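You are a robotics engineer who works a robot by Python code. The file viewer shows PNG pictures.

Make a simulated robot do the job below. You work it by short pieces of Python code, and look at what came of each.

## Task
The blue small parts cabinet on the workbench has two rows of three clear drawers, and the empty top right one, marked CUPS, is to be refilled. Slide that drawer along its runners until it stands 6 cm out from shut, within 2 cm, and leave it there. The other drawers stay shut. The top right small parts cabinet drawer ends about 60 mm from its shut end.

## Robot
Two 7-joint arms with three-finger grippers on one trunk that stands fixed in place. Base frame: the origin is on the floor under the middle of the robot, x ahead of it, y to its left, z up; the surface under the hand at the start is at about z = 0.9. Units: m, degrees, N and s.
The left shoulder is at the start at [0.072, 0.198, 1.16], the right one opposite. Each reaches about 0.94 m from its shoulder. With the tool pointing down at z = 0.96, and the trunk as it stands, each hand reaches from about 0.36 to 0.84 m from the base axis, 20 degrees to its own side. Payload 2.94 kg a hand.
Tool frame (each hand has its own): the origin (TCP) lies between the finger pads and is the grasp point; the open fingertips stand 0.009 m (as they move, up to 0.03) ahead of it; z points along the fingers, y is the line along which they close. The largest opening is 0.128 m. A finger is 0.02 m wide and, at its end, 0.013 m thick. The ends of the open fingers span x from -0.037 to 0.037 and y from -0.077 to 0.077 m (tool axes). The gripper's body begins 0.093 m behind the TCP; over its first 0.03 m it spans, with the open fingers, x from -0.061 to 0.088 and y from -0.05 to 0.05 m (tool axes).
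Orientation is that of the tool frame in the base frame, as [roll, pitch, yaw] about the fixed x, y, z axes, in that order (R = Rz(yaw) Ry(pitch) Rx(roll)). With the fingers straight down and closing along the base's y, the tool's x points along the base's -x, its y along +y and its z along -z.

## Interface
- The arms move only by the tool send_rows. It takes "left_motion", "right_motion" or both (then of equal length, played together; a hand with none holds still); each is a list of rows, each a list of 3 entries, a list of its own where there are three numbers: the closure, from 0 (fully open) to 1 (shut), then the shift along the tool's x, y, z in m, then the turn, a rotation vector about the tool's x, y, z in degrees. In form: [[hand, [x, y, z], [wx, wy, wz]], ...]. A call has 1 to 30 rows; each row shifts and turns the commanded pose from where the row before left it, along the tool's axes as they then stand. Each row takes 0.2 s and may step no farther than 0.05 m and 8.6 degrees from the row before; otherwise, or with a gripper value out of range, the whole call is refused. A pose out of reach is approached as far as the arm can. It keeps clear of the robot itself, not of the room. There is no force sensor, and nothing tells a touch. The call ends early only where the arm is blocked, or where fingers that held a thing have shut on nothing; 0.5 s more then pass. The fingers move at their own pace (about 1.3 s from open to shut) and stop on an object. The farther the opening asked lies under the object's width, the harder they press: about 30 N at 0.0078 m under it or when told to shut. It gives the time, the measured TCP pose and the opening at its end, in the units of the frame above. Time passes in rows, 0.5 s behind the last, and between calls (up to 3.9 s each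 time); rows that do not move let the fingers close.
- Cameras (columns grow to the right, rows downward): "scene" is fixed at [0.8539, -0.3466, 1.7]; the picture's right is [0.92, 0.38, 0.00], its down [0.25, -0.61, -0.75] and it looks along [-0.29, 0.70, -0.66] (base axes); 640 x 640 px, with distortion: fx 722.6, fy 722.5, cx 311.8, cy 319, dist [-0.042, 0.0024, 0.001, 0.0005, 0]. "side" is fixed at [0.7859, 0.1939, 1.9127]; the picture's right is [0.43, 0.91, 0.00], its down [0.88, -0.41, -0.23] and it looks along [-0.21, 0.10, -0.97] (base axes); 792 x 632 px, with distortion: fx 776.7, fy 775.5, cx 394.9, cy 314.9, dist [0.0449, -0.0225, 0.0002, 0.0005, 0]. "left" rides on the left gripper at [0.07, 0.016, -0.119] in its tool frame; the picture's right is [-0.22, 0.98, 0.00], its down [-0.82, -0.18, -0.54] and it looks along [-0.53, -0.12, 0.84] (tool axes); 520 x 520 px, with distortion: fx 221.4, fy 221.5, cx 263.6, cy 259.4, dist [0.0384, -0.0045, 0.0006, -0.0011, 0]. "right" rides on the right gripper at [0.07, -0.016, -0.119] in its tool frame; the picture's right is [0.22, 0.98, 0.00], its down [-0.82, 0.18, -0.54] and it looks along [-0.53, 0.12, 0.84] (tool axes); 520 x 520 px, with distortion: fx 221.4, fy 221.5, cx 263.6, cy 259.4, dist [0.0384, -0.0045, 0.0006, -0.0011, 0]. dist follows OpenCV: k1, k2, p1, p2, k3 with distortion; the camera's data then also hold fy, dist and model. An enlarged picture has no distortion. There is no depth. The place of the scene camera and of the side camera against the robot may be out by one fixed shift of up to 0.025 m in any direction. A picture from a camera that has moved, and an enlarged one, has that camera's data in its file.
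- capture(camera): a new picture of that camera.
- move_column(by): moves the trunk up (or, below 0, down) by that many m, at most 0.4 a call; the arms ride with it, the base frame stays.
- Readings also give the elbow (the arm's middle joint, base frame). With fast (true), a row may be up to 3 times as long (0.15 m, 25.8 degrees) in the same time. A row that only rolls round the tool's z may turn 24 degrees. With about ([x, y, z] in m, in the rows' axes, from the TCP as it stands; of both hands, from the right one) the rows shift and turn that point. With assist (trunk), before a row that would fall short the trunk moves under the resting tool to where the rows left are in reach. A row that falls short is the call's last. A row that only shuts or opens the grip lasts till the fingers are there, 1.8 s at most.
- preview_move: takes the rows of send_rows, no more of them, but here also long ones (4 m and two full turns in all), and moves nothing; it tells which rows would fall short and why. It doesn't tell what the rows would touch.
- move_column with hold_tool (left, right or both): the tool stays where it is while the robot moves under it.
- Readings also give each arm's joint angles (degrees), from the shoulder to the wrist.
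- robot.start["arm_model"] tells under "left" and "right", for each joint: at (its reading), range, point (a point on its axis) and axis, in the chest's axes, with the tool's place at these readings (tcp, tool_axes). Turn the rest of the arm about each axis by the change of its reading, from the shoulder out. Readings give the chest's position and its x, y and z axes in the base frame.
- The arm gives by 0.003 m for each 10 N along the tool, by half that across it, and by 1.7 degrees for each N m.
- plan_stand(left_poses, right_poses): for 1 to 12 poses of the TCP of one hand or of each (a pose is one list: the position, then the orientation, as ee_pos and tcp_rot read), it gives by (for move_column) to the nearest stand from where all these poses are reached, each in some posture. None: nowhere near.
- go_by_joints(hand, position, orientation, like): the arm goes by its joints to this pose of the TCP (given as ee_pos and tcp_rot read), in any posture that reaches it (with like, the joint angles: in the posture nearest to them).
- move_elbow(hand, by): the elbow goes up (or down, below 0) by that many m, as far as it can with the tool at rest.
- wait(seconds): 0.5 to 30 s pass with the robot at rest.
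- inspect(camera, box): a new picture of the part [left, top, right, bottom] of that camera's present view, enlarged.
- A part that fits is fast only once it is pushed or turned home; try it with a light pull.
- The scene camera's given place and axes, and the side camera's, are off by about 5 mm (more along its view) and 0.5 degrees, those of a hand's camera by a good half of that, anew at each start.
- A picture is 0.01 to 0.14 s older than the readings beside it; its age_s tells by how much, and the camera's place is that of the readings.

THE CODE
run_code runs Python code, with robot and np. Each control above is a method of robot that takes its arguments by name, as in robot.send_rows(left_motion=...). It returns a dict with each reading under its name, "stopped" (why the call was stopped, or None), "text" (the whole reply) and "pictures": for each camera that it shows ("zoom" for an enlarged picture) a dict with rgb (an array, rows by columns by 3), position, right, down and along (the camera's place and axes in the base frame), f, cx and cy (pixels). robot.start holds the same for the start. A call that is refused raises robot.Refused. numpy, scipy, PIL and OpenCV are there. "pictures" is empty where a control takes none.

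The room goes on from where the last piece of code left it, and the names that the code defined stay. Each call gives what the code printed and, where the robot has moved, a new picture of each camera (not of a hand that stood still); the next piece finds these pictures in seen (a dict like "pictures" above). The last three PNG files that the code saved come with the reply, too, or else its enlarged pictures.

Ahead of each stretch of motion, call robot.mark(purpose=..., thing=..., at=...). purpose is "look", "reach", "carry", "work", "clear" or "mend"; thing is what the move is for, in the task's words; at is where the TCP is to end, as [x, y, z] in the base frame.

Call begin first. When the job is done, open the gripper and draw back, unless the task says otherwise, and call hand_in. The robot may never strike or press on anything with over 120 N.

Request:
begin()

```text
The code runs in /workdir/runs/start0.
t: 0.0
left_ee_pos: [0.3875, 0.3763, 1.1787]
left_tcp_rot: [180.0, 0.0, -180.0]
left_grip_width: 0.1283
left_joint angles: [-25.8, 104.4, 91.8, 112.0, 117.6, -115.2, 39.1]
left_elbow: [0.136, 0.5429, 1.257]
right_ee_pos: [0.4862, -0.0472, 1.2003]
right_tcp_rot: [180.0, 0.0, 180.0]
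right_grip_width: 0.128
right_joint angles: [129.2, 58.4, -52.0, 104.0, -65.6, 115.2, -96.6]
right_elbow: [0.4193, -0.3405, 1.2858]
trunk travel left (down, up): [-0.371, 0.176]
chest position: [0.0612, -0.0009, 1.1632]
chest axes: [[0.8589, -0.0002, -0.5121], [0.0002, 1.0, 0.0], [0.5121, -0.0001, 0.8589]]
at 0 s; pictures: scene, right, left, side
```

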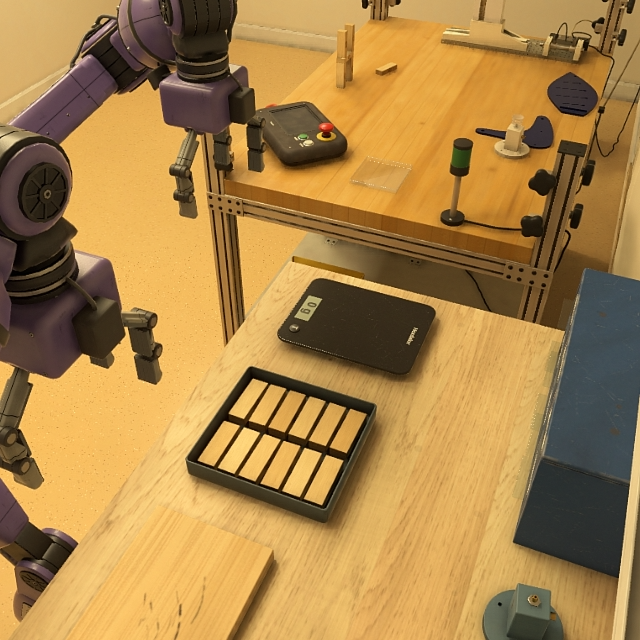

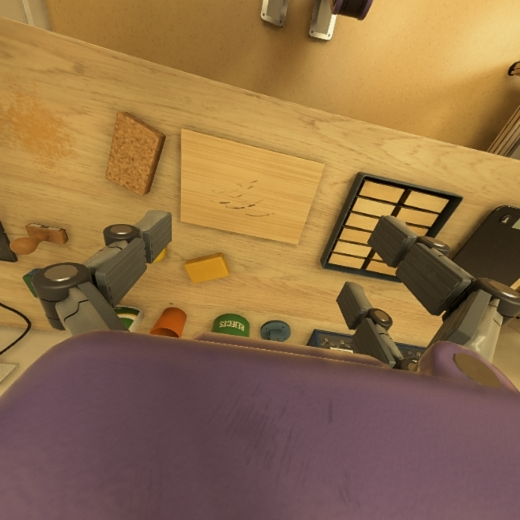

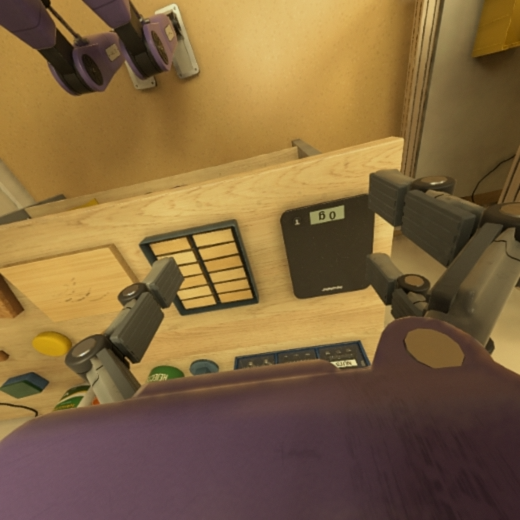

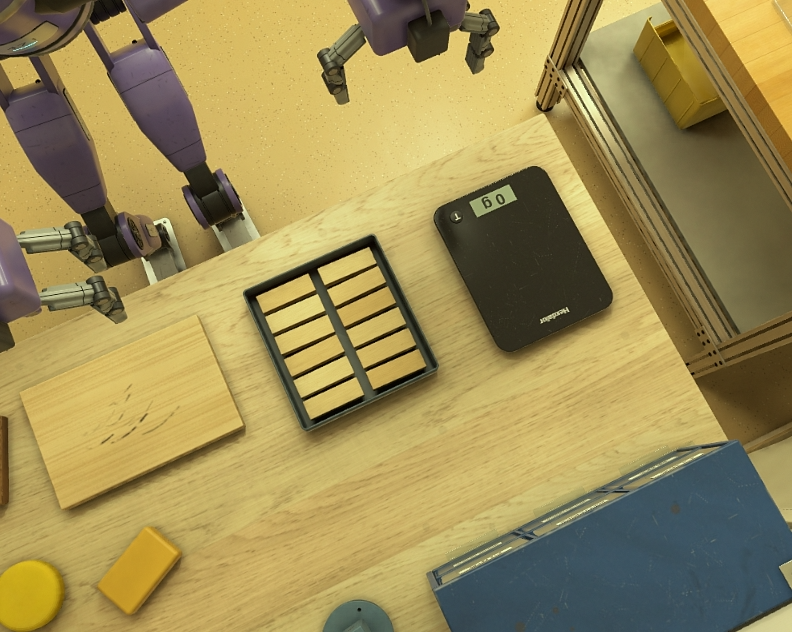

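```python
import cv2
from PIL import Image
print(robot.start.keys())
print(robot.start['text'])
print(robot.start['arm_model'])
for k,p in robot.start['pictures'].items():
    print(k,{a:b for a,b in p.items() if a!='rgb'})
r=robot.inspect(camera='side',box=[410,420,760,632])
r2=robot.inspect(camera='scene',box=[470,250,640,600])
r3=robot.inspect(camera='left',box=[220,310,380,400])
```

```text
dict_keys(['stopped', 'text', 't', 'left_ee_pos', 'left_tcp_rot', 'left_grip_width', 'left_joint angles', 'left_elbow', 'right_ee_pos', 'right_tcp_rot', 'right_grip_width', 'right_joint angles', 'right_elbow', 'trunk travel left (down, up)', 'chest position', 'chest axes', 'pictures', 'arm_model'])
t: 0.0
left_ee_pos: [0.3875, 0.3763, 1.1787]
left_tcp_rot: [180.0, 0.0, -180.0]
left_grip_width: 0.1283
left_joint angles: [-25.8, 104.4, 91.8, 112.0, 117.6, -115.2, 39.1]
left_elbow: [0.136, 0.5429, 1.257]
right_ee_pos: [0.4862, -0.0472, 1.2003]
right_tcp_rot: [180.0, 0.0, 180.0]
right_grip_width: 0.128
right_joint angles: [129.2, 58.4, -52.0, 104.0, -65.6, 115.2, -96.6]
right_elbow: [0.4193, -0.3405, 1.2858]
trunk travel left (down, up): [-0.371, 0.176]
chest position: [0.0612, -0.0009, 1.1632]
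chest axes: [[0.8589, -0.0002, -0.5121], [0.0002, 1.0, 0.0], [0.5121, -0.0001, 0.8589]]
{'left': {'at': [-25.84, 104.45, 91.76, 112.04, 117.61, -115.17, 39.05], 'range': [[-66.0, 170.0], [-23.0, 147.0], [-147.0, 147.0], [2.0, 144.0], [-164.0, 164.0], [-115.0, 115.0], [-172.0, 172.0]], 'point': [[0.02, 0.1256, 0.0], [0.0106, 0.1979, 0.0021], [0.0083, 0.3035, 0.0298], [0.0158, 0.5429, 0.1222], [0.0614, 0.507, 0.218], [0.1495, 0.3767, 0.3837], [0.1776, 0.3767, 0.3365]], 'axis': [[0.0, -0.9553, -0.2955], [0.9, 0.1288, -0.4164], [0.0208, -0.967, -0.2541], [0.913, 0.122, -0.3893], [-0.3855, 0.5704, -0.7253], [-0.5415, -0.7763, -0.3227], [-0.5123, 0.0003, 0.8588]], 'slides': [False, False, False, False, False, False, False], 'tcp': [0.2714, 0.3766, 0.1793], 'tool_axes': [[-0.8588, 0.0004, -0.5123], [0.0005, 1.0, -0.0001], [0.5123, -0.0003, -0.8588]]}, 'right': {'at': [129.25, 58.42, -52.04, 104.02, -65.59, 115.16, -96.57], 'range': [[-66.0, 170.0], [-23.0, 147.0], [-147.0, 147.0], [2.0, 144.0], [-164.0, 164.0], [-115.0, 115.0], [-172.0, 172.0]], 'point': [[0.02, -0.1256, 0.0], [0.0367, -0.1882, 0.0336], [0.1003, -0.2416, 0.1045], [0.2491, -0.3411, 0.2885], [0.2531, -0.2532, 0.3578], [0.2238, -0.0478, 0.4535], [0.252, -0.0478, 0.4063]], 'axis': [[0.0, -0.9553, 0.2955], [0.6326, -0.2289, -0.7399], [0.5824, -0.4891, 0.6493], [-0.8128, -0.3374, 0.475], [-0.1282, 0.8989, 0.419], [-0.8534, 0.1152, -0.5084], [0.5118, 0.0004, -0.8591]], 'slides': [False, False, False, False, False, False, False], 'tcp': [0.3456, -0.0477, 0.2491], 'tool_axes': [[-0.8591, 0.0009, -0.5118], [0.0005, 1.0, 0.0008], [0.5118, 0.0004, -0.8591]]}}
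scene {'position': array([ 0.8539, -0.3466,  1.7   ]), 'right': array([0.9238, 0.3829, 0.    ]), 'down': array([ 0.252 , -0.6079, -0.753 ]), 'along': array([-0.2883,  0.6956, -0.6581]), 'f': 722.6, 'cx': 311.8, 'cy': 319.0, 'fy': 722.5, 'dist': array([-0.042 ,  0.0024,  0.001 ,  0.0005,  0.    ]), 'model': 'radial', 'age_s': 0.019}
right {'position': array([ 0.4152, -0.0619,  1.3192]), 'right': array([-2.132e-01,  9.770e-01,  2.000e-04]), 'down': array([0.823 , 0.1795, 0.5389]), 'along': array([ 0.5266,  0.115 , -0.8424]), 'f': 221.4, 'cx': 263.6, 'cy': 259.4, 'fy': 221.5, 'dist': array([ 0.0384, -0.0045,  0.0006, -0.0011,  0.    ]), 'model': 'radial', 'age_s': 0.029}
left {'position': array([0.3168, 0.3909, 1.2963]), 'right': array([2.148e-01, 9.767e-01, 2.000e-04]), 'down': array([ 0.821 , -0.1807,  0.5415]), 'along': array([ 0.529 , -0.1162, -0.8407]), 'f': 221.4, 'cx': 263.6, 'cy': 259.4, 'fy': 221.5, 'dist': array([ 0.0384, -0.0045,  0.0006, -0.0011,  0.    ]), 'model': 'radial', 'age_s': 0.02}
side {'position': array([0.7859, 0.1939, 1.9127]), 'right': array([0.4252, 0.9051, 0.    ]), 'down': array([ 0.8805, -0.4137, -0.2314]), 'along': array([-0.2095,  0.0984, -0.9729]), 'f': 776.7, 'cx': 394.9, 'cy': 314.9, 'fy': 775.5, 'dist': array([ 0.0449, -0.0225,  0.0002,  0.0005,  0.    ]), 'model': 'radial', 'age_s': 0.037}
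at 0 s; pictures: 002_zoom.png, 003_zoom.png, 004_zoom.png
```

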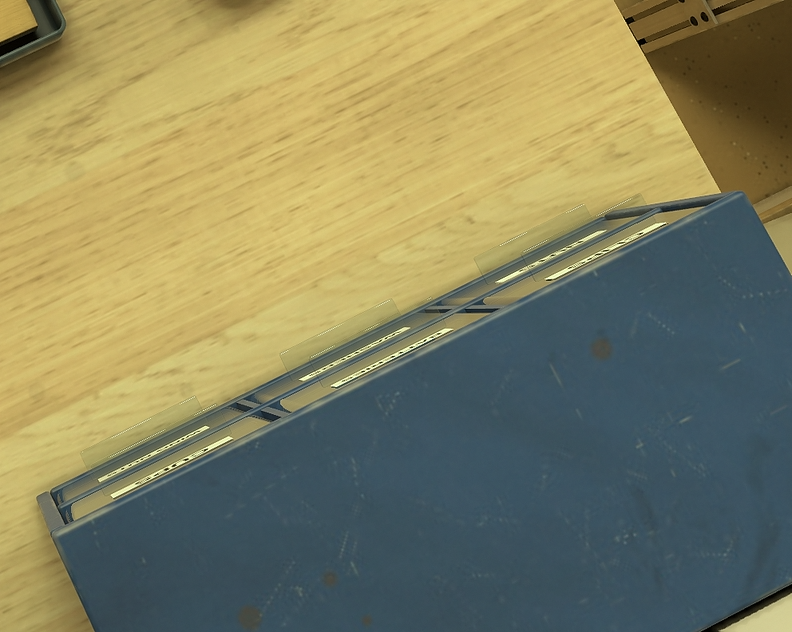

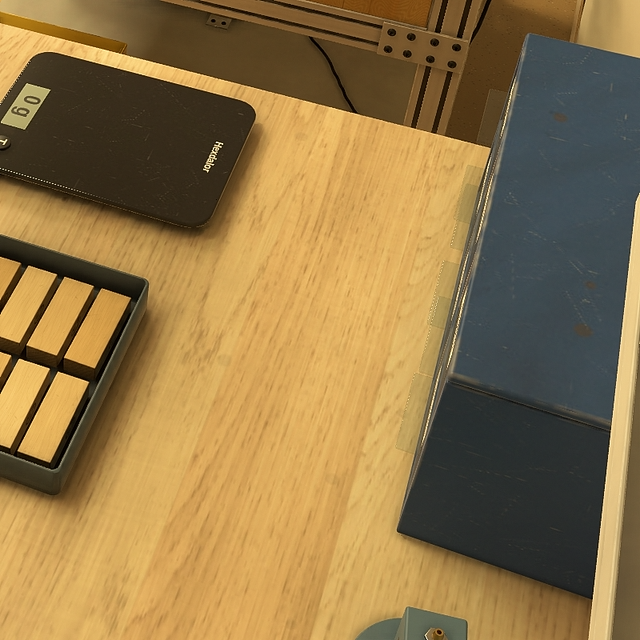

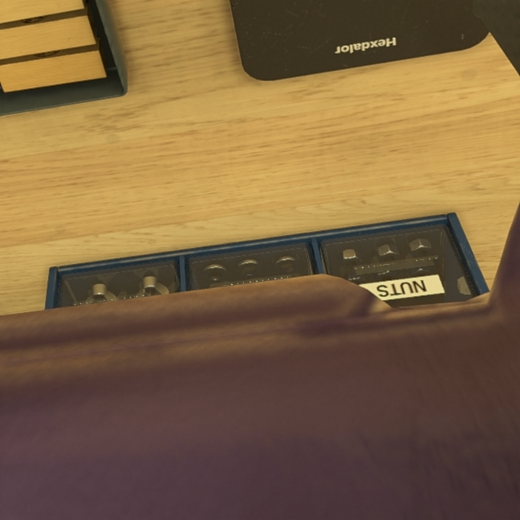

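```python
za=robot.inspect(camera='side',box=[418,505,558,617])['pictures']['zoom']
zb=robot.inspect(camera='scene',box=[490,400,610,560])['pictures']['zoom']
zc=robot.inspect(camera='right',box=[295,310,385,380])['pictures']['zoom']
for z in (za,zb,zc): print({a:b for a,b in z.items() if a!='rgb'}, z['rgb'].shape)
```

```text
{'position': array([0.7859, 0.1939, 1.9127]), 'right': array([0.4252, 0.9051, 0.    ]), 'down': array([ 0.8805, -0.4137, -0.2314]), 'along': array([-0.2095,  0.0984, -0.9729]), 'f': 4411.1, 'cx': -130.0, 'cy': -1075.6, 'age_s': 0.037} (632, 792, 3)
{'position': array([ 0.8539, -0.3466,  1.7   ]), 'right': array([0.9238, 0.3829, 0.    ]), 'down': array([ 0.252 , -0.6079, -0.753 ]), 'along': array([-0.2883,  0.6956, -0.6581]), 'f': 2849.9, 'cx': -626.7, 'cy': -320.3, 'age_s': 0.019} (640, 640, 3)
{'position': array([ 0.4152, -0.0619,  1.3192]), 'right': array([-2.132e-01,  9.770e-01,  2.000e-04]), 'down': array([0.823 , 0.1795, 0.5389]), 'along': array([ 0.5266,  0.115 , -0.8424]), 'f': 1294.4, 'cx': -182.1, 'cy': -234.3, 'age_s': 0.029} (520, 520, 3)
at 0 s; pictures: 005_zoom.png, 006_zoom.png, 007_zoom.png
```

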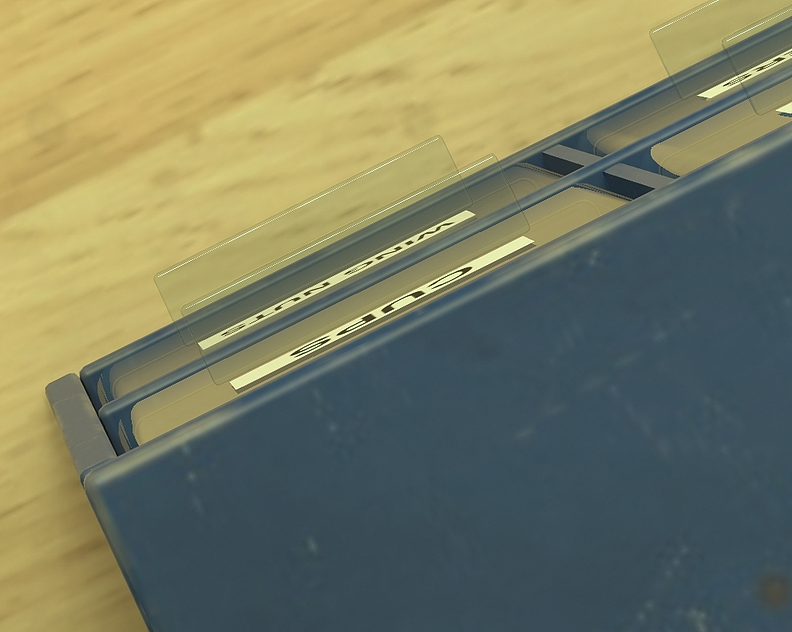

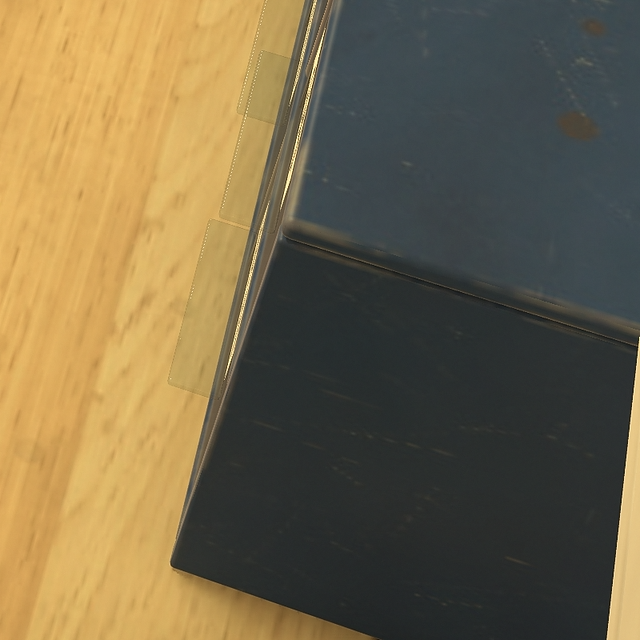

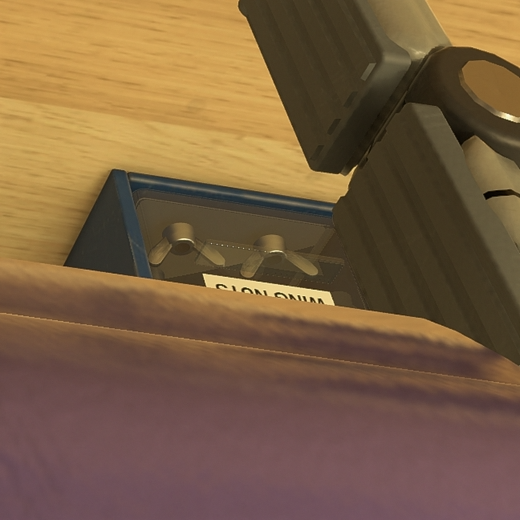

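```python
def ray(p,u,v):
    if 'dist' in p:
        K=np.array([[p['f'],0,p['cx']],[0,p.get('fy',p['f']),p['cy']],[0,0,1]])
        x,y=cv2.undistortPoints(np.array([[[u,v]]],float),K,np.array(p['dist']))[0,0]
    else:
        x=(u-p['cx'])/p['f'];y=(v-p['cy'])/p['f']
    d=p['along']+x*p['right']+y*p['down']
    return np.array(p['position']),d/np.linalg.norm(d)
def tri(*obs):
    A=np.zeros((3,3));b=np.zeros(3);R=[ray(*o) for o in obs]
    for o,d in R:
        M=np.eye(3)-np.outer(d,d);A+=M;b+=M@o
    X=np.linalg.solve(A,b)
    return X.round(4),[round(float(np.linalg.norm(np.cross(X-o,d))),4) for o,d in R]
def onz(p,u,v,z):
    o,d=ray(p,u,v);return (o+d*(z-o[2])/d[2]).round(4)
def proj(p,X):
    d=np.array(X)-p['position'];c=np.array([d@p['right'],d@p['down'],d@p['along']])
    if 'dist' in p:
        K=np.array([[p['f'],0,p['cx']],[0,p.get('fy',p['f']),p['cy']],[0,0,1]])
        return cv2.projectPoints(c[None],np.zeros(3),np.zeros(3),K,np.array(p['dist']))[0][0,0]
    return np.array([p['cx']+p['f']*c[0]/c[2],p['cy']+p['f']*c[1]/c[2]])
z1=r['pictures']['zoom'];z2=r2['pictures']['zoom'];z3=r3['pictures']['zoom']
print('FRB fixed',tri((za,47,383),(zb,172,567)))
print('FRB hands',tri((zc,113,170),(z3,50,267)))
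print('FRB all',tri((za,47,383),(zb,172,567),(zc,113,170),(z3,50,267)))
print('FRT',tri((za,82,475),(zb,283,228)))
print('FLT',tri((z1,742,192),(z2,528,34)))
print('tab top',tri((za,179,307),(zb,220,216)),tri((za,497,153),(zb,260,51)))
print('tab bot',tri((za,153,274),(zb,168,383)),tri((za,441,135),(zb,208,219)))
P=robot.start['pictures']
# tray corners
for n,obs in dict(t1=[('scene',252,367),('side',374,235),('left',236,220),('right',463,197)],t2=[('scene',186,460),('side',243,290),('left',139,241),('right',359,172)],t3=[('scene',327,512),('side',304,431),('right',321,266)],t4=[('scene',377,403),('side',439,368),('left',259,302)],b=[('scene',160,505),('side',197,315),('left',111,245),('right',325,164)],b2=[('scene',273,549),('side',244,428),('right',297,243)]).items():
    o=[(P[c],u,v) for c,u,v in obs]
    print(n,tri(*o[:2]), tri(*o[2:]) if len(o)==4 else None, tri(*o))
```

```text
FRB fixed (array([0.8885, 0.1924, 0.9145]), [0.0086, 0.0086])
FRB hands (array([0.8737, 0.1834, 0.9015]), [0.0021, 0.0021])
FRB all (array([0.8854, 0.19  , 0.8986]), [0.0045, 0.017, 0.0082, 0.0095])
FRT (array([0.8886, 0.1915, 1.0822]), [0.0077, 0.0077])
FLT (array([0.8905, 0.5439, 1.0891]), [0.0091, 0.0091])
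tab top (array([0.8736, 0.221 , 1.0455]), [0.0078, 0.0078]) (array([0.8739, 0.2878, 1.0466]), [0.0077, 0.0077])
tab bot (array([0.8733, 0.2216, 0.9636]), [0.0081, 0.0081]) (array([0.8735, 0.2877, 0.9657]), [0.0079, 0.0079])
t1 (array([0.4777, 0.3134, 0.9508]), [0.0074, 0.0074]) (array([0.4601, 0.3087, 0.9214]), [0.0006, 0.0006]) (array([0.4644, 0.3162, 0.9258]), [0.0191, 0.0026, 0.0092, 0.0089])
t2 (array([0.4719, 0.1304, 0.9464]), [0.0069, 0.0069]) (array([0.461 , 0.1151, 0.9172]), [0.0022, 0.0022]) (array([0.462 , 0.1259, 0.927 ]), [0.0178, 0.0038, 0.0041, 0.0149])
t3 (array([0.67  , 0.1285, 0.9443]), [0.0068, 0.0068]) None (array([0.6639, 0.1297, 0.9187]), [0.0155, 0.0055, 0.011])
t4 (array([0.6714, 0.3125, 0.9544]), [0.0068, 0.0068]) None (array([0.6645, 0.3145, 0.936 ]), [0.0154, 0.0023, 0.0136])
b (array([0.4731, 0.0632, 0.936 ]), [0.0057, 0.0057]) (array([0.4607, 0.0551, 0.9122]), [0.0013, 0.0013]) (array([0.4629, 0.0614, 0.9177]), [0.0138, 0.0026, 0.0033, 0.0089])
b2 (array([0.6309, 0.0616, 0.9364]), [0.004, 0.004]) None (array([0.6233, 0.0615, 0.9121]), [0.0133, 0.004, 0.0103])
at 0 s; pictures: none, as the robot has not moved
```

```python
ga=robot.inspect(camera='scene',box=[150,90,290,230])['pictures']['zoom']
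gb=robot.inspect(camera='side',box=[305,0,515,130])['pictures']['zoom']
gc=robot.inspect(camera='side',box=[0,205,160,345])['pictures']['zoom']
```

```text
at 0 s; pictures: 008_zoom.png, 009_zoom.png, 010_zoom.png
```

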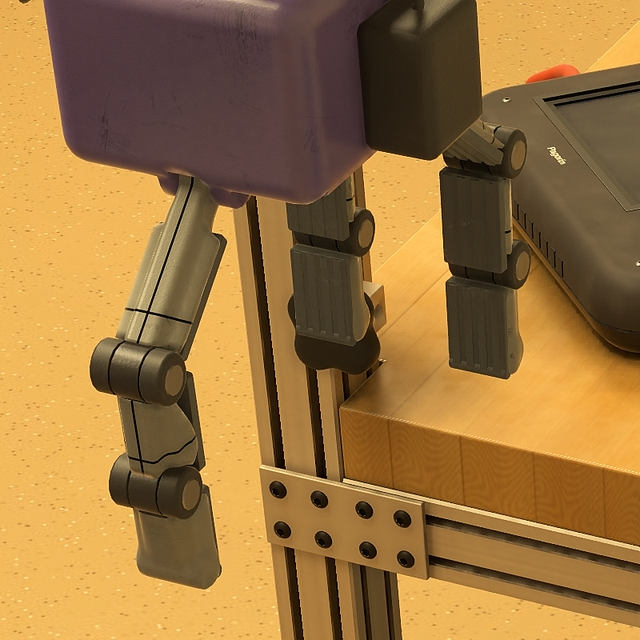

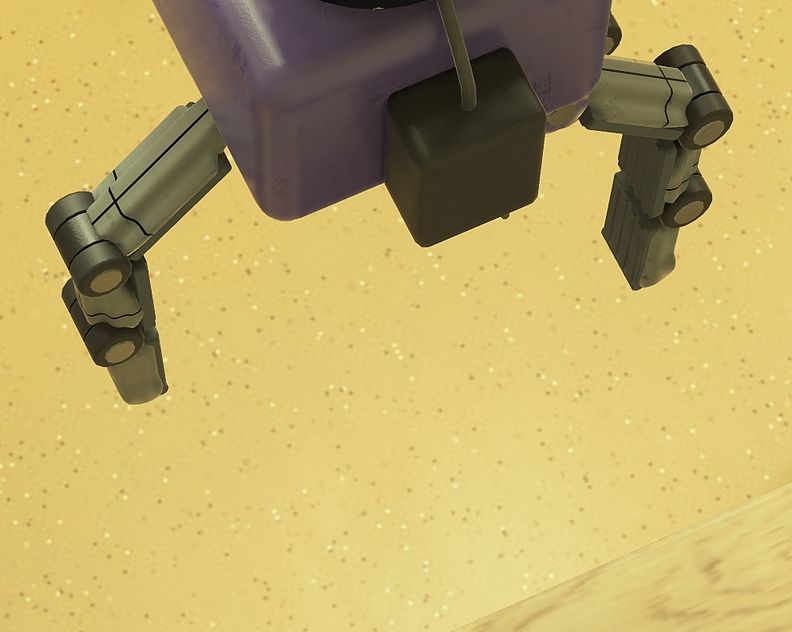

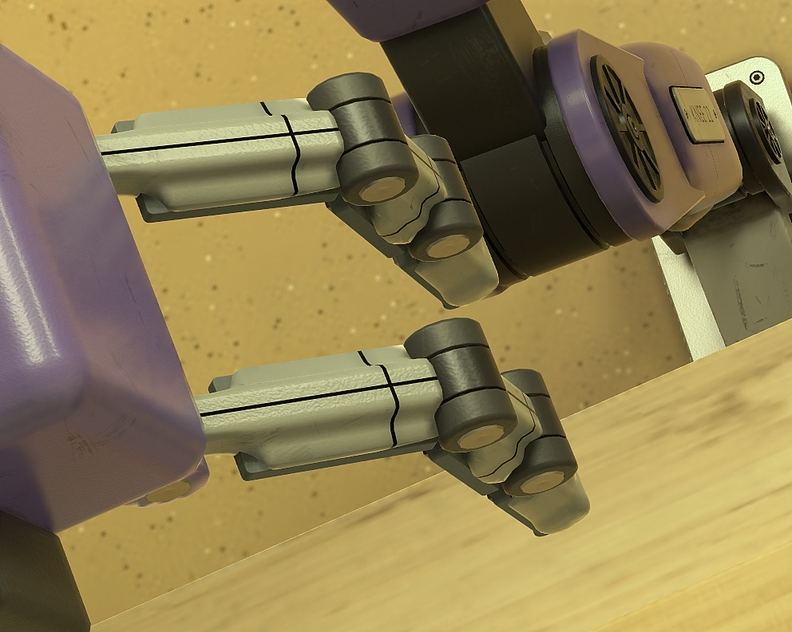

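```python
from scipy.spatial.transform import Rotation as Rot, Slerp
from scipy.optimize import least_squares
cams=['scene','side','left','right']
def adj(p,c):
    q=dict(p);R=Rot.from_rotvec(c[3:]).as_matrix()
    q['position']=p['position']+c[:3]
    for k in('right','down','along'):q[k]=R@p[k]
    return q
known=[([0.4245,0.4404,1.1697],[('scene',ga,507,379),('side',gb,636,291)]),
([0.4045,0.4404,1.1697],[('scene',ga,449,366)]),
([0.3975,0.3122,1.1697],[('scene',ga,221,574),('side',gb,168,391)]),
([0.5232,0.0168,1.1913],[('side',gc,540,535),('scene',P['scene'],156,384)]),
([0.4692,0.0168,1.1913],[('side',gc,450,307)])]
free=dict(FRB=[('side',za,47,383),('scene',zb,172,567),('right',zc,113,170),('left',z3,50,267)],
FRT=[('side',za,82,475),('scene',zb,283,228)],FLT=[('side',z1,742,192),('scene',z2,528,34)],
tabR=[('side',za,179,307),('scene',zb,220,216)],tabL=[('side',za,497,153),('scene',zb,260,51)],
btabR=[('side',za,153,274),('scene',zb,168,383)],btabL=[('side',za,441,135),('scene',zb,208,219)],
FLB=[('side',z1,606,213),('left',z3,454,212)])
for n,obs in dict(t1=[('scene',252,367),('side',374,235),('left',236,220),('right',463,197)],t2=[('scene',186,460),('side',243,290),('left',139,241),('right',359,172)],t3=[('scene',327,512),('side',304,431),('right',321,266)],t4=[('scene',377,403),('side',439,368),('left',259,302)],b=[('scene',160,505),('side',197,315),('left',111,245),('right',325,164)],b2=[('scene',273,549),('side',244,428),('right',297,243)],tc=[('scene',290,262),('side',543,113),('left',403,138)]).items():
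    free[n]=[(c,P[c],u,v) for c,u,v in obs]
names=list(free)
X0=np.array([tri(*[o[1:] for o in free[n]])[0] for n in names])
def res(x):
    C=dict(zip(cams,x[:24].reshape(4,6)));X=x[24:].reshape(-1,3);e=[]
    for c in cams:
        e+=list(C[c][:3]/(0.015 if c in('scene','side') else 0.003))+list(C[c][3:]/np.radians(0.5 if c in('scene','side') else 0.3))
    for Xk,obs in known+list(zip(X,[free[n] for n in names])):
        for c,p,u,v in obs:
            e+=list((proj(adj(p,C[c]),Xk)-[u,v])*P[c]['f']/p['f']/1.0)
    return np.array(e)
s=least_squares(res,np.r_[np.zeros(24),X0.ravel()],loss='soft_l1')
C=dict(zip(cams,s.x[:24].reshape(4,6)))
for c in cams:print(c,C[c][:3].round(4),np.degrees(C[c][3:]).round(2))
XX=dict(zip(names,s.x[24:].reshape(-1,3)))
for n in names:print(n,XX[n].round(4))
print(np.abs(s.fun).max(),np.std(s.fun))
zt=XX['tabR'][2]
print('tab root',onz(adj(za,C['side']),216,385,zt),onz(adj(za,C['side']),531,231,zt))
M=robot.start['arm_model']['left']
cp=np.array(robot.start['chest position']);cA=np.array(robot.start['chest axes']).T
def fk(q):
    R=np.eye(3);t=np.zeros(3);pts=[]
    for i in range(7):
        a=np.array(M['axis'][i]);p=np.array(M['point'][i]);pts.append(cp+cA@(R@p+t))
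        Ri=Rot.from_rotvec(a/np.linalg.norm(a)*np.radians(q[i]-M['at'][i])).as_matrix()
        t=R@(p-Ri@p)+t;R=R@Ri
    return cp+cA@(R@M['tcp']+t),cA@R@np.array(M['tool_axes']).T,pts
print(fk(M['at'])[:2])
```

```text
scene [-0.0128 -0.0096 -0.0194] [-0.1   0.15  0.43]
side [-0.0137 -0.0103 -0.0092] [-0.01 -0.58 -0.08]
left [-0.0006 -0.0011  0.0035] [-0.08  0.17 -0.04]
right [ 0.0009 -0.0012  0.0018] [-0.1  -0.09 -0.08]
FRB [0.8776 0.1806 0.8987]
FRT [0.8772 0.1805 1.0636]
FLT [0.8785 0.5387 1.0659]
tabR [0.8622 0.2103 1.0264]
tabL [0.8624 0.2779 1.0266]
btabR [0.8622 0.2107 0.9446]
btabL [0.8623 0.2776 0.9457]
FLB [0.8768 0.5339 0.9017]
t1 [0.4616 0.3053 0.9235]
t2 [0.4591 0.1173 0.925 ]
t3 [0.6579 0.1166 0.9233]
t4 [0.6582 0.3033 0.9301]
b [0.4604 0.0512 0.9145]
b2 [0.6175 0.0502 0.9149]
tc [0.3927 0.5962 0.8988]
4.396507257735379 0.6972334368357165
tab root [0.8776 0.2104 1.0264] [0.8781 0.2772 1.0264]
(array([0.38620031, 0.37562779, 1.17821683]), array([[-9.9997207e-01,  5.7824000e-04,  2.2293000e-04],
       [ 6.2299000e-04,  9.9999991e-01, -3.1658000e-04],
       [-2.2299000e-04, -3.4194000e-04, -9.9997215e-01]]))
at 0 s; pictures: none, as the robot has not moved
```

```python
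def mkrows(p0,R0,poses,grips):
    rows=[];p=np.array(p0,float);R=R0
    for (pn,Rn),g in zip(poses,grips):
        rows.append([float(g),R.inv().apply(pn-p).tolist(),np.degrees((R.inv()*Rn).as_rotvec()).tolist()]);p=pn;R=Rn
    return rows
def ease(n,a=0.25):
    t=(np.arange(n)+.5)/n;v=np.minimum(1,np.minimum(t,1-t)/a);return np.cumsum(v)/v.sum()
p0=np.array(robot.start['left_ee_pos']);R0=Rot.from_euler('xyz',robot.start['left_tcp_rot'],degrees=True)
RA=Rot.from_matrix(np.array([[0,1,0],[0,0,1],[1,0,0]]).T);RB=Rot.from_matrix(np.array([[0,-1,0],[0,0,-1],[1,0,0]]).T)
pre=np.array([0.79,0.244,1.025])
lo,hi=np.array(M['range']).T
def ik(q,p,R):
    q0=np.clip(q,lo+.01,hi-.01)
    def f(x):
        a,b,_=fk(x);return np.r_[(a-p)*1000,np.degrees((Rot.from_matrix(b)*R.inv()).as_rotvec())*5,(x-q0)*0.05]
    s=least_squares(f,q0,bounds=(lo,hi));return s.x,np.abs(s.fun[:6]).max()
plans={}
for nm,R1 in(('A',RA),('B',RB)):
    n=20;ss=ease(n);sl=Slerp([0,1],Rot.concatenate([R0,R1]))
    poses=[(p0+(pre-p0)*t,sl(min(t,1))) for t in ss]
    rows=mkrows(p0,R0,poses,0.75*ss);plans[nm]=rows
    print(nm,R1.as_euler('xyz',degrees=True),robot.preview_move(left_motion=rows+[[0.75,[0,0,0.03],[0,0,0]]]*2+[[0.75,[0,0,-0.04],[0,0,0]]]*4)['text'])
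    q=np.array(M['at'])
    for i,(p,R) in enumerate(poses+[(pre+[d,0,0],R1) for d in(.03,.06,0,-.05,-.1)]):
        q,e=ik(q,p,R)
        if i%2:print(p.round(3),q.round(0),round(e,2),'elbow',fk(q)[2][3].round(2),'wrist',fk(q)[2][5].round(2))
```

```text
A [90.  0. 90.] left hand would fall short: row 22 (row 22: joint 1, 2 at its end (1 is at the shoulder); short by 0.019 m and 0.0 degrees; another posture of the arm reaches the last pose; with assist the robot looks for a place from which the rows are in reach)
[0.398 0.373 1.175] [ -26.  106.   91.  113.  115. -114.   37.] 0.0 elbow [0.14 0.54 1.26] wrist [0.39 0.37 1.41]
[0.43  0.362 1.162] [ -27.  108.   90.  116.  108. -108.   34.] 0.0 elbow [0.16 0.53 1.27] wrist [0.4  0.33 1.4 ]
[0.481 0.345 1.143] [ -29.  112.   87.  120.   95. -100.   30.] 0.0 elbow [0.18 0.52 1.28] wrist [0.41 0.29 1.36]
[0.535 0.328 1.122] [-32. 116.  83. 124.  79. -91.  28.] 0.0 elbow [0.2  0.51 1.29] wrist [0.42 0.25 1.32]
[0.589 0.31  1.102] [-36. 121.  78. 126.  61. -82.  28.] 0.01 elbow [0.23 0.5  1.29] wrist [0.43 0.23 1.26]
[0.642 0.293 1.081] [-41. 126.  73. 124.  40. -74.  30.] 0.01 elbow [0.26 0.49 1.28] wrist [0.45 0.22 1.2 ]
[0.696 0.275 1.061] [-47. 132.  68. 119.  18. -68.  33.] 0.01 elbow [0.29 0.47 1.27] wrist [0.48 0.22 1.13]
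[0.747 0.258 1.041] [-54. 138.  65. 109.  -3. -62.  39.] 0.01 elbow [0.32 0.45 1.25] wrist [0.51 0.23 1.07]
[0.779 0.248 1.029] [-57. 142.  63. 101. -16. -59.  44.] 0.01 elbow [0.34 0.43 1.23] wrist [0.54 0.24 1.04]
[0.79  0.244 1.025] [-59. 144.  63.  98. -20. -58.  46.] 0.0 elbow [0.35 0.42 1.22] wrist [0.55 0.24 1.03]
[0.85  0.244 1.025] [-66. 147.  74.  85. -21. -47.  42.] 7.29 elbow [0.36 0.41 1.2 ] wrist [0.6  0.25 1.03]
[0.74  0.244 1.025] [-66. 138.  72. 108. -22. -62.  39.] 0.01 elbow [0.32 0.46 1.21] wrist [0.5  0.24 1.03]
B [-90.   0. -90.] left hand would fall short: row 15, 16, 17, 18, 19, 22 (row 15: joint 1, 7 at its end (1 is at the shoulder); short by 0.029 m and 8.0 degrees; another posture of the arm reaches the last pose; with assist the robot looks for a place from which the rows are in reach)
[0.398 0.373 1.175] [ -26.  104.   91.  111.  117. -112.   40.] 0.0 elbow [0.14 0.54 1.26] wrist [0.39 0.38 1.41]
[0.43  0.362 1.162] [ -27.  103.   89.  111.  116. -102.   43.] 0.0 elbow [0.13 0.54 1.26] wrist [0.4  0.39 1.4 ]
[0.481 0.345 1.143] [-29. 102.  85. 112. 113. -85.  49.] 0.0 elbow [0.13 0.55 1.25] wrist [0.41 0.4  1.36]
[0.535 0.328 1.122] [-31. 101.  79. 115. 108. -65.  58.] 0.01 elbow [0.12 0.55 1.25] wrist [0.42 0.4  1.32]
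[0.589 0.31  1.102] [-35. 103.  73. 117.  98. -43.  73.] 0.01 elbow [0.13 0.55 1.25] wrist [0.43 0.39 1.26]
[0.642 0.293 1.081] [-38. 109.  66. 117.  66. -24. 110.] 0.06 elbow [0.16 0.54 1.26] wrist [0.45 0.37 1.2 ]
[0.696 0.275 1.061] [-66. 118.  85. 114.   9. -26. 172.] 2.39 elbow [0.22 0.52 1.25] wrist [0.48 0.33 1.14]
[0.747 0.258 1.041] [-66. 128.  88. 106.  15. -35. 172.] 49.11 elbow [0.28 0.49 1.23] wrist [0.53 0.29 1.14]
[0.779 0.248 1.029] [-66. 135.  91.  99.  18. -39. 172.] 79.25 elbow [0.31 0.46 1.22] wrist [0.57 0.26 1.14]
[0.79  0.244 1.025] [-66. 138.  91.  96.  19. -41. 172.] 89.34 elbow [0.32 0.45 1.22] wrist [0.58 0.25 1.15]
[0.85  0.244 1.025] [-66. 146.  91.  80.  20. -34. 172.] 84.28 elbow [0.36 0.42 1.21] wrist [0.64 0.25 1.14]
[0.74  0.244 1.025] [-66. 132.  91. 107.  19. -45. 172.] 92.27 elbow [0.29 0.48 1.23] wrist [0.53 0.25 1.15]
at 0 s; pictures: scene, side
```

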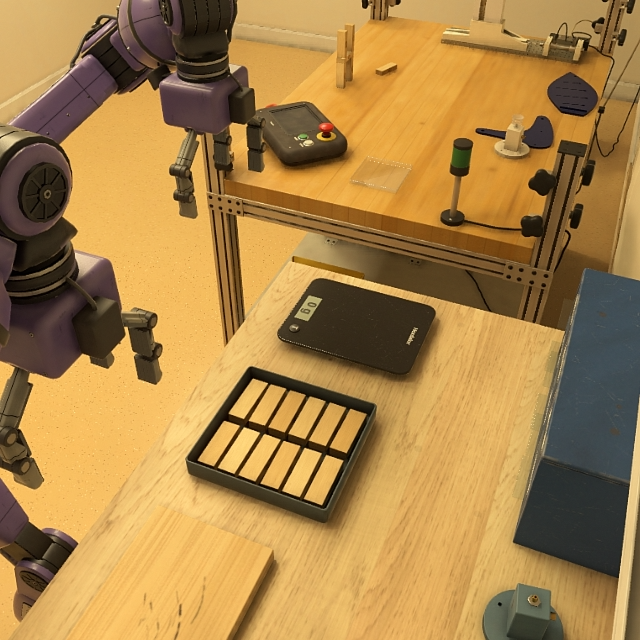

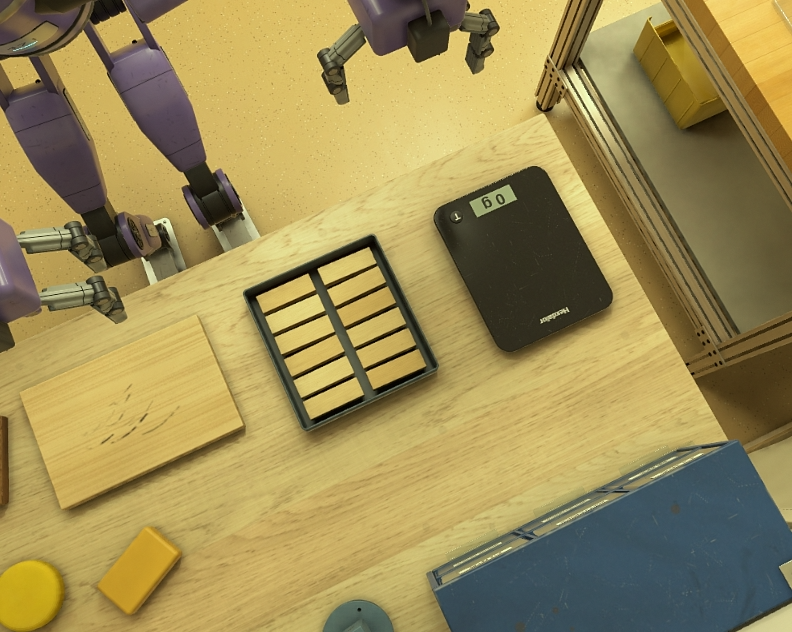

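```python
rng=np.random.default_rng(0)
qs=np.array(M['at'])
def sols(p,R,N=120):
    out=[]
    for i in range(N):
        q,e=ik(rng.uniform(lo,hi),p,R);q,e=ik(q,p,R)
        if e<0.1:out.append(q)
    return out
pre0=np.array([0.74,0.244,1.03])
for nm,R1 in(('A',RA),('B',RB)):
    S=sols(pre0,R1);S.sort(key=lambda q:np.linalg.norm(q-qs))
    print(nm,len(S))
    for q in S[:22]:
        path=np.array([fk(qs+(q-qs)*t)[0] for t in np.linspace(0,1,21)])
        d=(pre0-p0)/np.linalg.norm(pre0-p0)
        dev=np.linalg.norm(np.cross(path-p0,d),axis=1).max()
        qg,e=ik(q,np.array([0.85,0.244,1.025]),R1)
        print(q.round(0),'dist',round(np.linalg.norm(q-qs)),'elbow',fk(q)[2][3].round(2),'dev',round(dev,3),'minz',path[:,2].min().round(3),'maxx',path[:,0].max().round(3),'grasp',qg.round(0),round(e,1))
```

```text
A 97
[-50. 141.  52. 109. -19. -65.  48.] dist 158 elbow [0.33 0.43 1.25] dev 0.158 minz 1.03 maxx 0.743 grasp [-66. 147.  74.  85. -21. -47.  42.] 7.3
[-66. 137.  72. 109. -22. -62.  38.] dist 159 elbow [0.32 0.46 1.21] dev 0.163 minz 1.03 maxx 0.744 grasp [-66. 147.  74.  85. -21. -47.  42.] 7.3
[-66. 137.  72. 109. -22. -62.  38.] dist 159 elbow [0.32 0.46 1.21] dev 0.163 minz 1.03 maxx 0.744 grasp [-66. 147.  74.  85. -21. -47.  42.] 7.3
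[-39. 147.  37. 109. -17. -68.  57.] dist 160 elbow [0.35 0.4  1.29] dev 0.149 minz 1.03 maxx 0.743 grasp [-66. 147.  74.  85. -21. -47.  42.] 7.3
[-39. 147.  37. 109. -17. -68.  57.] dist 160 elbow [0.35 0.4  1.29] dev 0.149 minz 1.03 maxx 0.743 grasp [-66. 147.  74.  85. -21. -47.  42.] 7.3
[ 48.  51. -12. 116. -12. -46. -30.] dist 213 elbow [0.25 0.44 0.92] dev 0.261 minz 0.992 maxx 0.74 grasp [ 62.  46. -17.  93. -12. -36. -32.] 0.0
[ 48.  51. -12. 116. -12. -46. -31.] dist 213 elbow [0.25 0.44 0.92] dev 0.262 minz 0.991 maxx 0.74 grasp [ 62.  46. -17.  92. -12. -36. -32.] 0.0
[ 49.  55. -15. 116. -14. -47. -25.] dist 213 elbow [0.25 0.45 0.94] dev 0.258 minz 0.997 maxx 0.74 grasp [ 63.  49. -20.  93. -13. -36. -27.] 0.0
[ 49.  56. -16. 116. -14. -47. -23.] dist 213 elbow [0.25 0.46 0.95] dev 0.257 minz 0.999 maxx 0.74 grasp [ 63.  50. -21.  93. -14. -37. -25.] 0.0
[ 49.  57. -18. 116. -15. -48. -22.] dist 214 elbow [0.25 0.46 0.95] dev 0.256 minz 1.001 maxx 0.74 grasp [ 64.  51. -23.  93. -14. -37. -23.] 0.0
[ 50.  58. -19. 116. -15. -48. -20.] dist 214 elbow [0.26 0.46 0.96] dev 0.255 minz 1.002 maxx 0.74 grasp [ 64.  52. -24.  93. -15. -37. -22.] 0.0
[ 47.  46.  -8. 116. -10. -45. -38.] dist 214 elbow [0.24 0.42 0.9 ] dev 0.266 minz 0.984 maxx 0.74 grasp [ 61.  42. -12.  92. -10. -35. -39.] 0.0
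[ 50.  59. -20. 116. -15. -48. -18.] dist 214 elbow [0.26 0.47 0.96] dev 0.254 minz 1.004 maxx 0.74 grasp [ 65.  52. -25.  93. -15. -37. -20.] 0.0
[ 47.  45.  -7. 116. -10. -45. -39.] dist 214 elbow [0.24 0.42 0.9 ] dev 0.266 minz 0.983 maxx 0.74 grasp [ 61.  42. -12.  92.  -9. -35. -40.] 0.0
[ 46.  43.  -5. 115.  -8. -45. -43.] dist 215 elbow [0.24 0.4  0.89] dev 0.268 minz 0.979 maxx 0.74 grasp [ 60.  40.  -9.  92.  -8. -34. -44.] 0.0
[ 46.  38.  -2. 115.  -6. -44. -50.] dist 216 elbow [0.24 0.38 0.87] dev 0.271 minz 0.972 maxx 0.74 grasp [ 60.  36.  -5.  92.  -6. -34. -51.] 0.0
[ 46.  38.  -2. 115.  -6. -44. -51.] dist 216 elbow [0.24 0.38 0.87] dev 0.271 minz 0.972 maxx 0.74 grasp [ 60.  36.  -5.  92.  -6. -34. -52.] 0.0
[ 57.  69. -32. 116. -18. -52.  -4.] dist 219 elbow [0.27 0.49 1.02] dev 0.244 minz 1.016 maxx 0.74 grasp [ 70.  60. -37.  93. -18. -40.  -7.] 0.0
[ 46.  31.   3. 115.  -3. -43. -61.] dist 219 elbow [0.24 0.35 0.85] dev 0.274 minz 0.963 maxx 0.74 grasp [ 60.  31.   0.  92.  -2. -34. -61.] 0.0
[ 46.  31.   3. 115.  -2. -43. -61.] dist 219 elbow [0.24 0.35 0.85] dev 0.274 minz 0.962 maxx 0.74 grasp [ 60.  31.   1.  92.  -2. -34. -62.] 0.0
[ 46.  31.   3. 115.  -2. -43. -61.] dist 219 elbow [0.24 0.35 0.85] dev 0.275 minz 0.962 maxx 0.74 grasp [ 60.  31.   1.  92.  -2. -34. -62.] 0.0
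[ 46.  29.   5. 115.  -1. -43. -65.] dist 220 elbow [0.24 0.33 0.84] dev 0.276 minz 0.959 maxx 0.74 grasp [ 60.  29.   3.  92.  -1. -33. -66.] 0.0
B 99
[-66. 137.  72. 109. 158.  62.  38.] dist 190 elbow [0.32 0.46 1.21] dev 0.177 minz 1.03 maxx 0.744 grasp [-66. 147.  74.  85. 159.  47.  42.] 7.3
[-64. 137.  70. 109. 158.  62.  39.] dist 190 elbow [0.32 0.46 1.22] dev 0.176 minz 1.03 maxx 0.744 grasp [-66. 147.  74.  85. 159.  47.  42.] 7.3
[-61. 138.  67. 109. 159.  62.  41.] dist 190 elbow [0.32 0.45 1.22] dev 0.176 minz 1.03 maxx 0.744 grasp [-66. 147.  74.  85. 159.  47.  42.] 7.3
[-60. 138.  65. 109. 159.  63.  41.] dist 191 elbow [0.32 0.45 1.23] dev 0.175 minz 1.03 maxx 0.743 grasp [-66. 147.  74.  85. 159.  47.  42.] 7.3
[ 57.  -6.  33. 116.  16. -49.  60.] dist 194 elbow [0.26 0.12 0.83] dev 0.283 minz 0.941 maxx 0.74 grasp [ 69.   1.  35.  93.  16. -38.  59.] 0.0
[ 56.  -4.  31. 116.  15. -48.  63.] dist 194 elbow [0.26 0.13 0.83] dev 0.283 minz 0.94 maxx 0.74 grasp [ 68.   2.  32.  93.  15. -38.  62.] 0.0
[ 59.  -9.  37. 116.  17. -50.  55.] dist 194 elbow [0.26 0.1  0.84] dev 0.283 minz 0.943 maxx 0.74 grasp [ 70.  -2.  38.  93.  17. -39.  54.] 0.0
[ 54.  -0.  27. 116.  14. -47.  69.] dist 195 elbow [0.25 0.16 0.82] dev 0.282 minz 0.939 maxx 0.74 grasp [ 66.   5.  28.  93.  14. -37.  68.] 0.0
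[ 53.   1.  26. 116.  13. -47.  72.] dist 195 elbow [0.25 0.17 0.82] dev 0.282 minz 0.939 maxx 0.74 grasp [ 65.   7.  27.  93.  13. -36.  71.] 0.0
[ 64. -14.  43. 116.  19. -52.  47.] dist 195 elbow [0.27 0.07 0.86] dev 0.283 minz 0.947 maxx 0.74 grasp [ 74.  -6.  45.  93.  19. -41.  46.] 0.0
[ 51.   7.  21. 116.  11. -45.  80.] dist 196 elbow [0.24 0.2  0.82] dev 0.281 minz 0.94 maxx 0.74 grasp [ 63.  11.  21.  93.  11. -35.  79.] 0.0
[ 48.  16.  13. 116.   6. -44.  96.] dist 201 elbow [0.24 0.26 0.82] dev 0.28 minz 0.946 maxx 0.74 grasp [ 61.  19.  13.  92.   6. -34.  95.] 0.0
[ 48.  16.  13. 116.   6. -44.  96.] dist 201 elbow [0.24 0.26 0.82] dev 0.28 minz 0.946 maxx 0.74 grasp [ 61.  19.  13.  92.   6. -34.  95.] 0.0
[ 77. -23.  62. 117.  21. -58.  29.] dist 201 elbow [0.3  0.   0.91] dev 0.287 minz 0.962 maxx 0.74 grasp [ 84. -13.  62.  94.  21. -45.  27.] 0.0
[ 77. -23.  62. 117.  21. -58.  29.] dist 201 elbow [0.3  0.   0.91] dev 0.287 minz 0.962 maxx 0.74 grasp [ 84. -13.  62.  94.  21. -45.  27.] 0.0
[ 77. -23.  62. 117.  21. -58.  29.] dist 201 elbow [0.3  0.   0.91] dev 0.287 minz 0.962 maxx 0.74 grasp [ 84. -13.  62.  94.  21. -45.  27.] 0.0
[ 77. -23.  62. 117.  21. -58.  29.] dist 201 elbow [0.3  0.   0.91] dev 0.287 minz 0.962 maxx 0.74 grasp [ 84. -13.  62.  94.  21. -45.  27.] 0.0
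[-39. 147.  37. 109. 163.  68.  57.] dist 202 elbow [0.35 0.4  1.29] dev 0.183 minz 1.03 maxx 0.743 grasp [-66. 147.  74.  85. 159.  47.  42.] 7.3
[-39. 147.  37. 109. 163.  68.  57.] dist 202 elbow [0.35 0.4  1.29] dev 0.183 minz 1.03 maxx 0.743 grasp [-66. 147.  74.  85. 159.  47.  42.] 7.3
[ 47.  20.  11. 116.   3. -43. 102.] dist 203 elbow [0.24 0.29 0.83] dev 0.279 minz 0.95 maxx 0.74 grasp [ 60.  22.  10.  92.   4. -34. 101.] 0.0
[ 47.  22.   9. 116.   2. -43. 105.] dist 204 elbow [0.24 0.3  0.83] dev 0.278 minz 0.952 maxx 0.74 grasp [ 60.  24.   8.  92.   2. -34. 104.] 0.0
[ 47.  25.   7. 116.   1. -43. 110.] dist 206 elbow [0.24 0.31 0.83] dev 0.277 minz 0.955 maxx 0.74 grasp [ 60.  26.   5.  92.   1. -33. 109.] 0.0
at 0 s; pictures: none, as the robot has not moved
```

```python
sl=Slerp([0,1],Rot.concatenate([R0,RA]))
for f in(0.3,0.4,0.5,0.6):
  for j1 in(50,70,85,100):
    pm=p0+(pre-p0)*f;Rm=sl(f)
    q,e=ik(np.array([j1,85,55-j1,120,70,-85,20.]),pm,Rm);qm=q.copy()
    F=[fk(qs+(q-qs)*t) for t in np.linspace(0,1,21)]
    path=np.array([a[0] for a in F]);d=(pm-p0)/np.linalg.norm(pm-p0)
    dev=np.linalg.norm(np.cross(path-p0,d),axis=1).max();L=np.linalg.norm(np.diff(path,axis=0),axis=1).sum()
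    for t in np.linspace(f,1,10):q,e=ik(q,p0+(pre-p0)*t,sl(t))
    q,e=ik(q,pre+[.06,0,0],RA)
    print(f,qm.round(0),'elb',fk(qm)[2][3].round(2),'dev',dev.round(3),'extra',(L-np.linalg.norm(pm-p0)).round(3),'grasp',q.round(0),round(e,1),fk(q)[2][3].round(2))
```

```text
0.3 [  74.   91.   -7.  127.   82. -115.   28.] elb [0.25 0.53 1.19] dev 0.048 extra 0.042 grasp [ 75.  64. -46.  93. -19. -42.   2.] 0.0 [0.34 0.45 1.04]
0.3 [  78.   97.  -14.  127.   85. -109.   29.] elb [0.23 0.53 1.22] dev 0.036 extra 0.024 grasp [ 77.  65. -50.  93. -20. -43.   5.] 0.0 [0.35 0.45 1.05]
0.3 [  88.  102.  -27.  128.   87. -103.   29.] elb [0.22 0.53 1.25] dev 0.027 extra 0.014 grasp [ 80.  67. -56.  93. -21. -44.  10.] 0.0 [0.35 0.45 1.07]
0.3 [ 102.  105.  -43.  129.   88. -100.   30.] elb [0.21 0.53 1.26] dev 0.024 extra 0.012 grasp [ 87.  70. -66.  94. -21. -46.  18.] 0.0 [0.36 0.45 1.1 ]
0.4 [  74.   86.  -11.  130.   67. -112.   21.] elb [0.27 0.52 1.16] dev 0.072 extra 0.067 grasp [ 74.  63. -45.  93. -19. -42.   1.] 0.0 [0.34 0.45 1.04]
0.4 [  79.   91.  -19.  130.   70. -107.   24.] elb [0.26 0.52 1.19] dev 0.059 extra 0.047 grasp [ 76.  65. -49.  93. -20. -43.   5.] 0.0 [0.34 0.45 1.05]
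0.4 [  87.   97.  -30.  131.   72. -101.   26.] elb [0.24 0.52 1.22] dev 0.049 extra 0.033 grasp [ 80.  67. -56.  93. -20. -44.  10.] 0.0 [0.35 0.45 1.07]
0.4 [ 99. 100. -45. 131.  74. -97.  27.] elb [0.23 0.52 1.25] dev 0.042 extra 0.025 grasp [ 87.  70. -66.  94. -21. -46.  17.] 0.0 [0.36 0.45 1.1 ]
0.5 [  73.   82.  -16.  132.   51. -107.   14.] elb [0.29 0.51 1.14] dev 0.097 extra 0.092 grasp [ 73.  63. -43.  93. -19. -41.  -0.] 0.0 [0.34 0.44 1.03]
0.5 [  77.   87.  -24.  132.   54. -102.   18.] elb [0.27 0.52 1.17] dev 0.084 extra 0.072 grasp [ 76.  65. -48.  93. -20. -42.   4.] 0.0 [0.34 0.45 1.05]
0.5 [ 85.  92. -34. 132.  57. -97.  21.] elb [0.26 0.52 1.2 ] dev 0.073 extra 0.056 grasp [ 80.  67. -55.  93. -20. -44.  10.] 0.0 [0.35 0.45 1.07]
0.5 [ 96.  96. -48. 133.  58. -93.  24.] elb [0.26 0.52 1.23] dev 0.065 extra 0.046 grasp [ 86.  70. -65.  94. -21. -46.  17.] 0.0 [0.36 0.45 1.1 ]
0.6 [ 70.  78. -21. 131.  36. -99.   7.] elb [0.29 0.5  1.11] dev 0.123 extra 0.12 grasp [ 72.  62. -41.  93. -19. -41.  -2.] 0.0 [0.34 0.44 1.03]
0.6 [ 75.  84. -29. 131.  39. -95.  12.] elb [0.28 0.51 1.15] dev 0.111 extra 0.1 grasp [ 75.  65. -48.  93. -20. -42.   4.] 0.0 [0.34 0.45 1.05]
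0.6 [ 82.  88. -38. 132.  41. -92.  16.] elb [0.28 0.51 1.18] dev 0.101 extra 0.085 grasp [ 80.  67. -55.  93. -20. -44.   9.] 0.0 [0.35 0.45 1.07]
0.6 [ 93.  92. -52. 132.  42. -88.  21.] elb [0.27 0.51 1.21] dev 0.093 extra 0.073 grasp [ 86.  70. -65.  94. -21. -46.  17.] 0.0 [0.36 0.45 1.1 ]
at 0 s; pictures: none, as the robot has not moved
```

```python
f=0.4;pm=p0+(pre-p0)*f;Rm=sl(f)
pre=np.array([0.80,0.244,1.025])
robot.mark(purpose='reach',thing='tab of the top right drawer (CUPS)',at=pre.tolist())
m=robot.go_by_joints(hand='left',position=pm.tolist(),orientation=Rm.as_euler('xyz',degrees=True).tolist(),like=[87,97,-30,131,72,-101,26])
print(m['text'])
def pose(m):return np.array(m['left_ee_pos']),Rot.from_euler('xyz',m['left_tcp_rot'],degrees=True)
if m['stopped'] is None:
    s2=Slerp([0,1],Rot.concatenate([Rm,RA]));ss=np.minimum(ease(13),1)
    rows=mkrows(pm,Rm,[(pm+(pre-pm)*t,s2(t)) for t in ss],0.78*ss)
    pv=robot.preview_move(left_motion=rows+[[0.78,[0,0,0.03],[0,0,0]]]*2+[[0.78,[0,0,-0.04],[0,0,0]]]*4)
    print(pv['text'])
    if 'would fall short' not in pv['text']:
        m=robot.send_rows(left_motion=rows);print(m['text'])
```

```text
t: 4.4
left_ee_pos: [0.5494, 0.3229, 1.1164]
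left_tcp_rot: [145.3, 18.8, 145.4]
left_grip_width: 0.1283
left_joint angles: [85.5, 95.8, -28.4, 130.9, 71.9, -101.5, 25.9]
left_elbow: [0.2472, 0.524, 1.218]
right_ee_pos: [0.4863, -0.0472, 1.2001]
right_tcp_rot: [180.0, 0.0, 180.0]
right_grip_width: 0.128
right_joint angles: [129.1, 58.4, -52.1, 104.1, -65.6, 115.1, -96.6]
right_elbow: [0.4193, -0.3405, 1.2858]
trunk travel left (down, up): [-0.371, 0.176]
chest position: [0.0604, -0.0004, 1.1642]
chest axes: [[0.8592, 0.0, -0.5116], [0.0, 1.0, 0.0001], [0.5116, -0.0001, 0.8592]]
every row is in reach
t: 7.4
left_ee_pos: [0.8013, 0.2425, 1.0255]
left_tcp_rot: [89.9, -0.2, 89.9]
left_grip_width: 0.0293
left_joint angles: [74.2, 71.3, -52.0, 104.4, -20.4, -49.5, 8.7]
left_elbow: [0.3219, 0.4747, 1.072]
right_ee_pos: [0.4862, -0.0471, 1.2003]
right_tcp_rot: [180.0, 0.0, 180.0]
right_grip_width: 0.128
right_joint angles: [129.3, 58.4, -52.0, 104.0, -65.6, 115.2, -96.5]
right_elbow: [0.4193, -0.3405, 1.2858]
left joints allow a turn about the tool's z of: [70.0, -320.0]
trunk travel left (down, up): [-0.371, 0.176]
chest position: [0.0625, -0.0001, 1.1645]
chest axes: [[0.8588, 0.0, -0.5123], [0.0, 1.0, -0.0001], [0.5123, 0.0001, 0.8588]]
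at 7 s; pictures: scene, left, side
```

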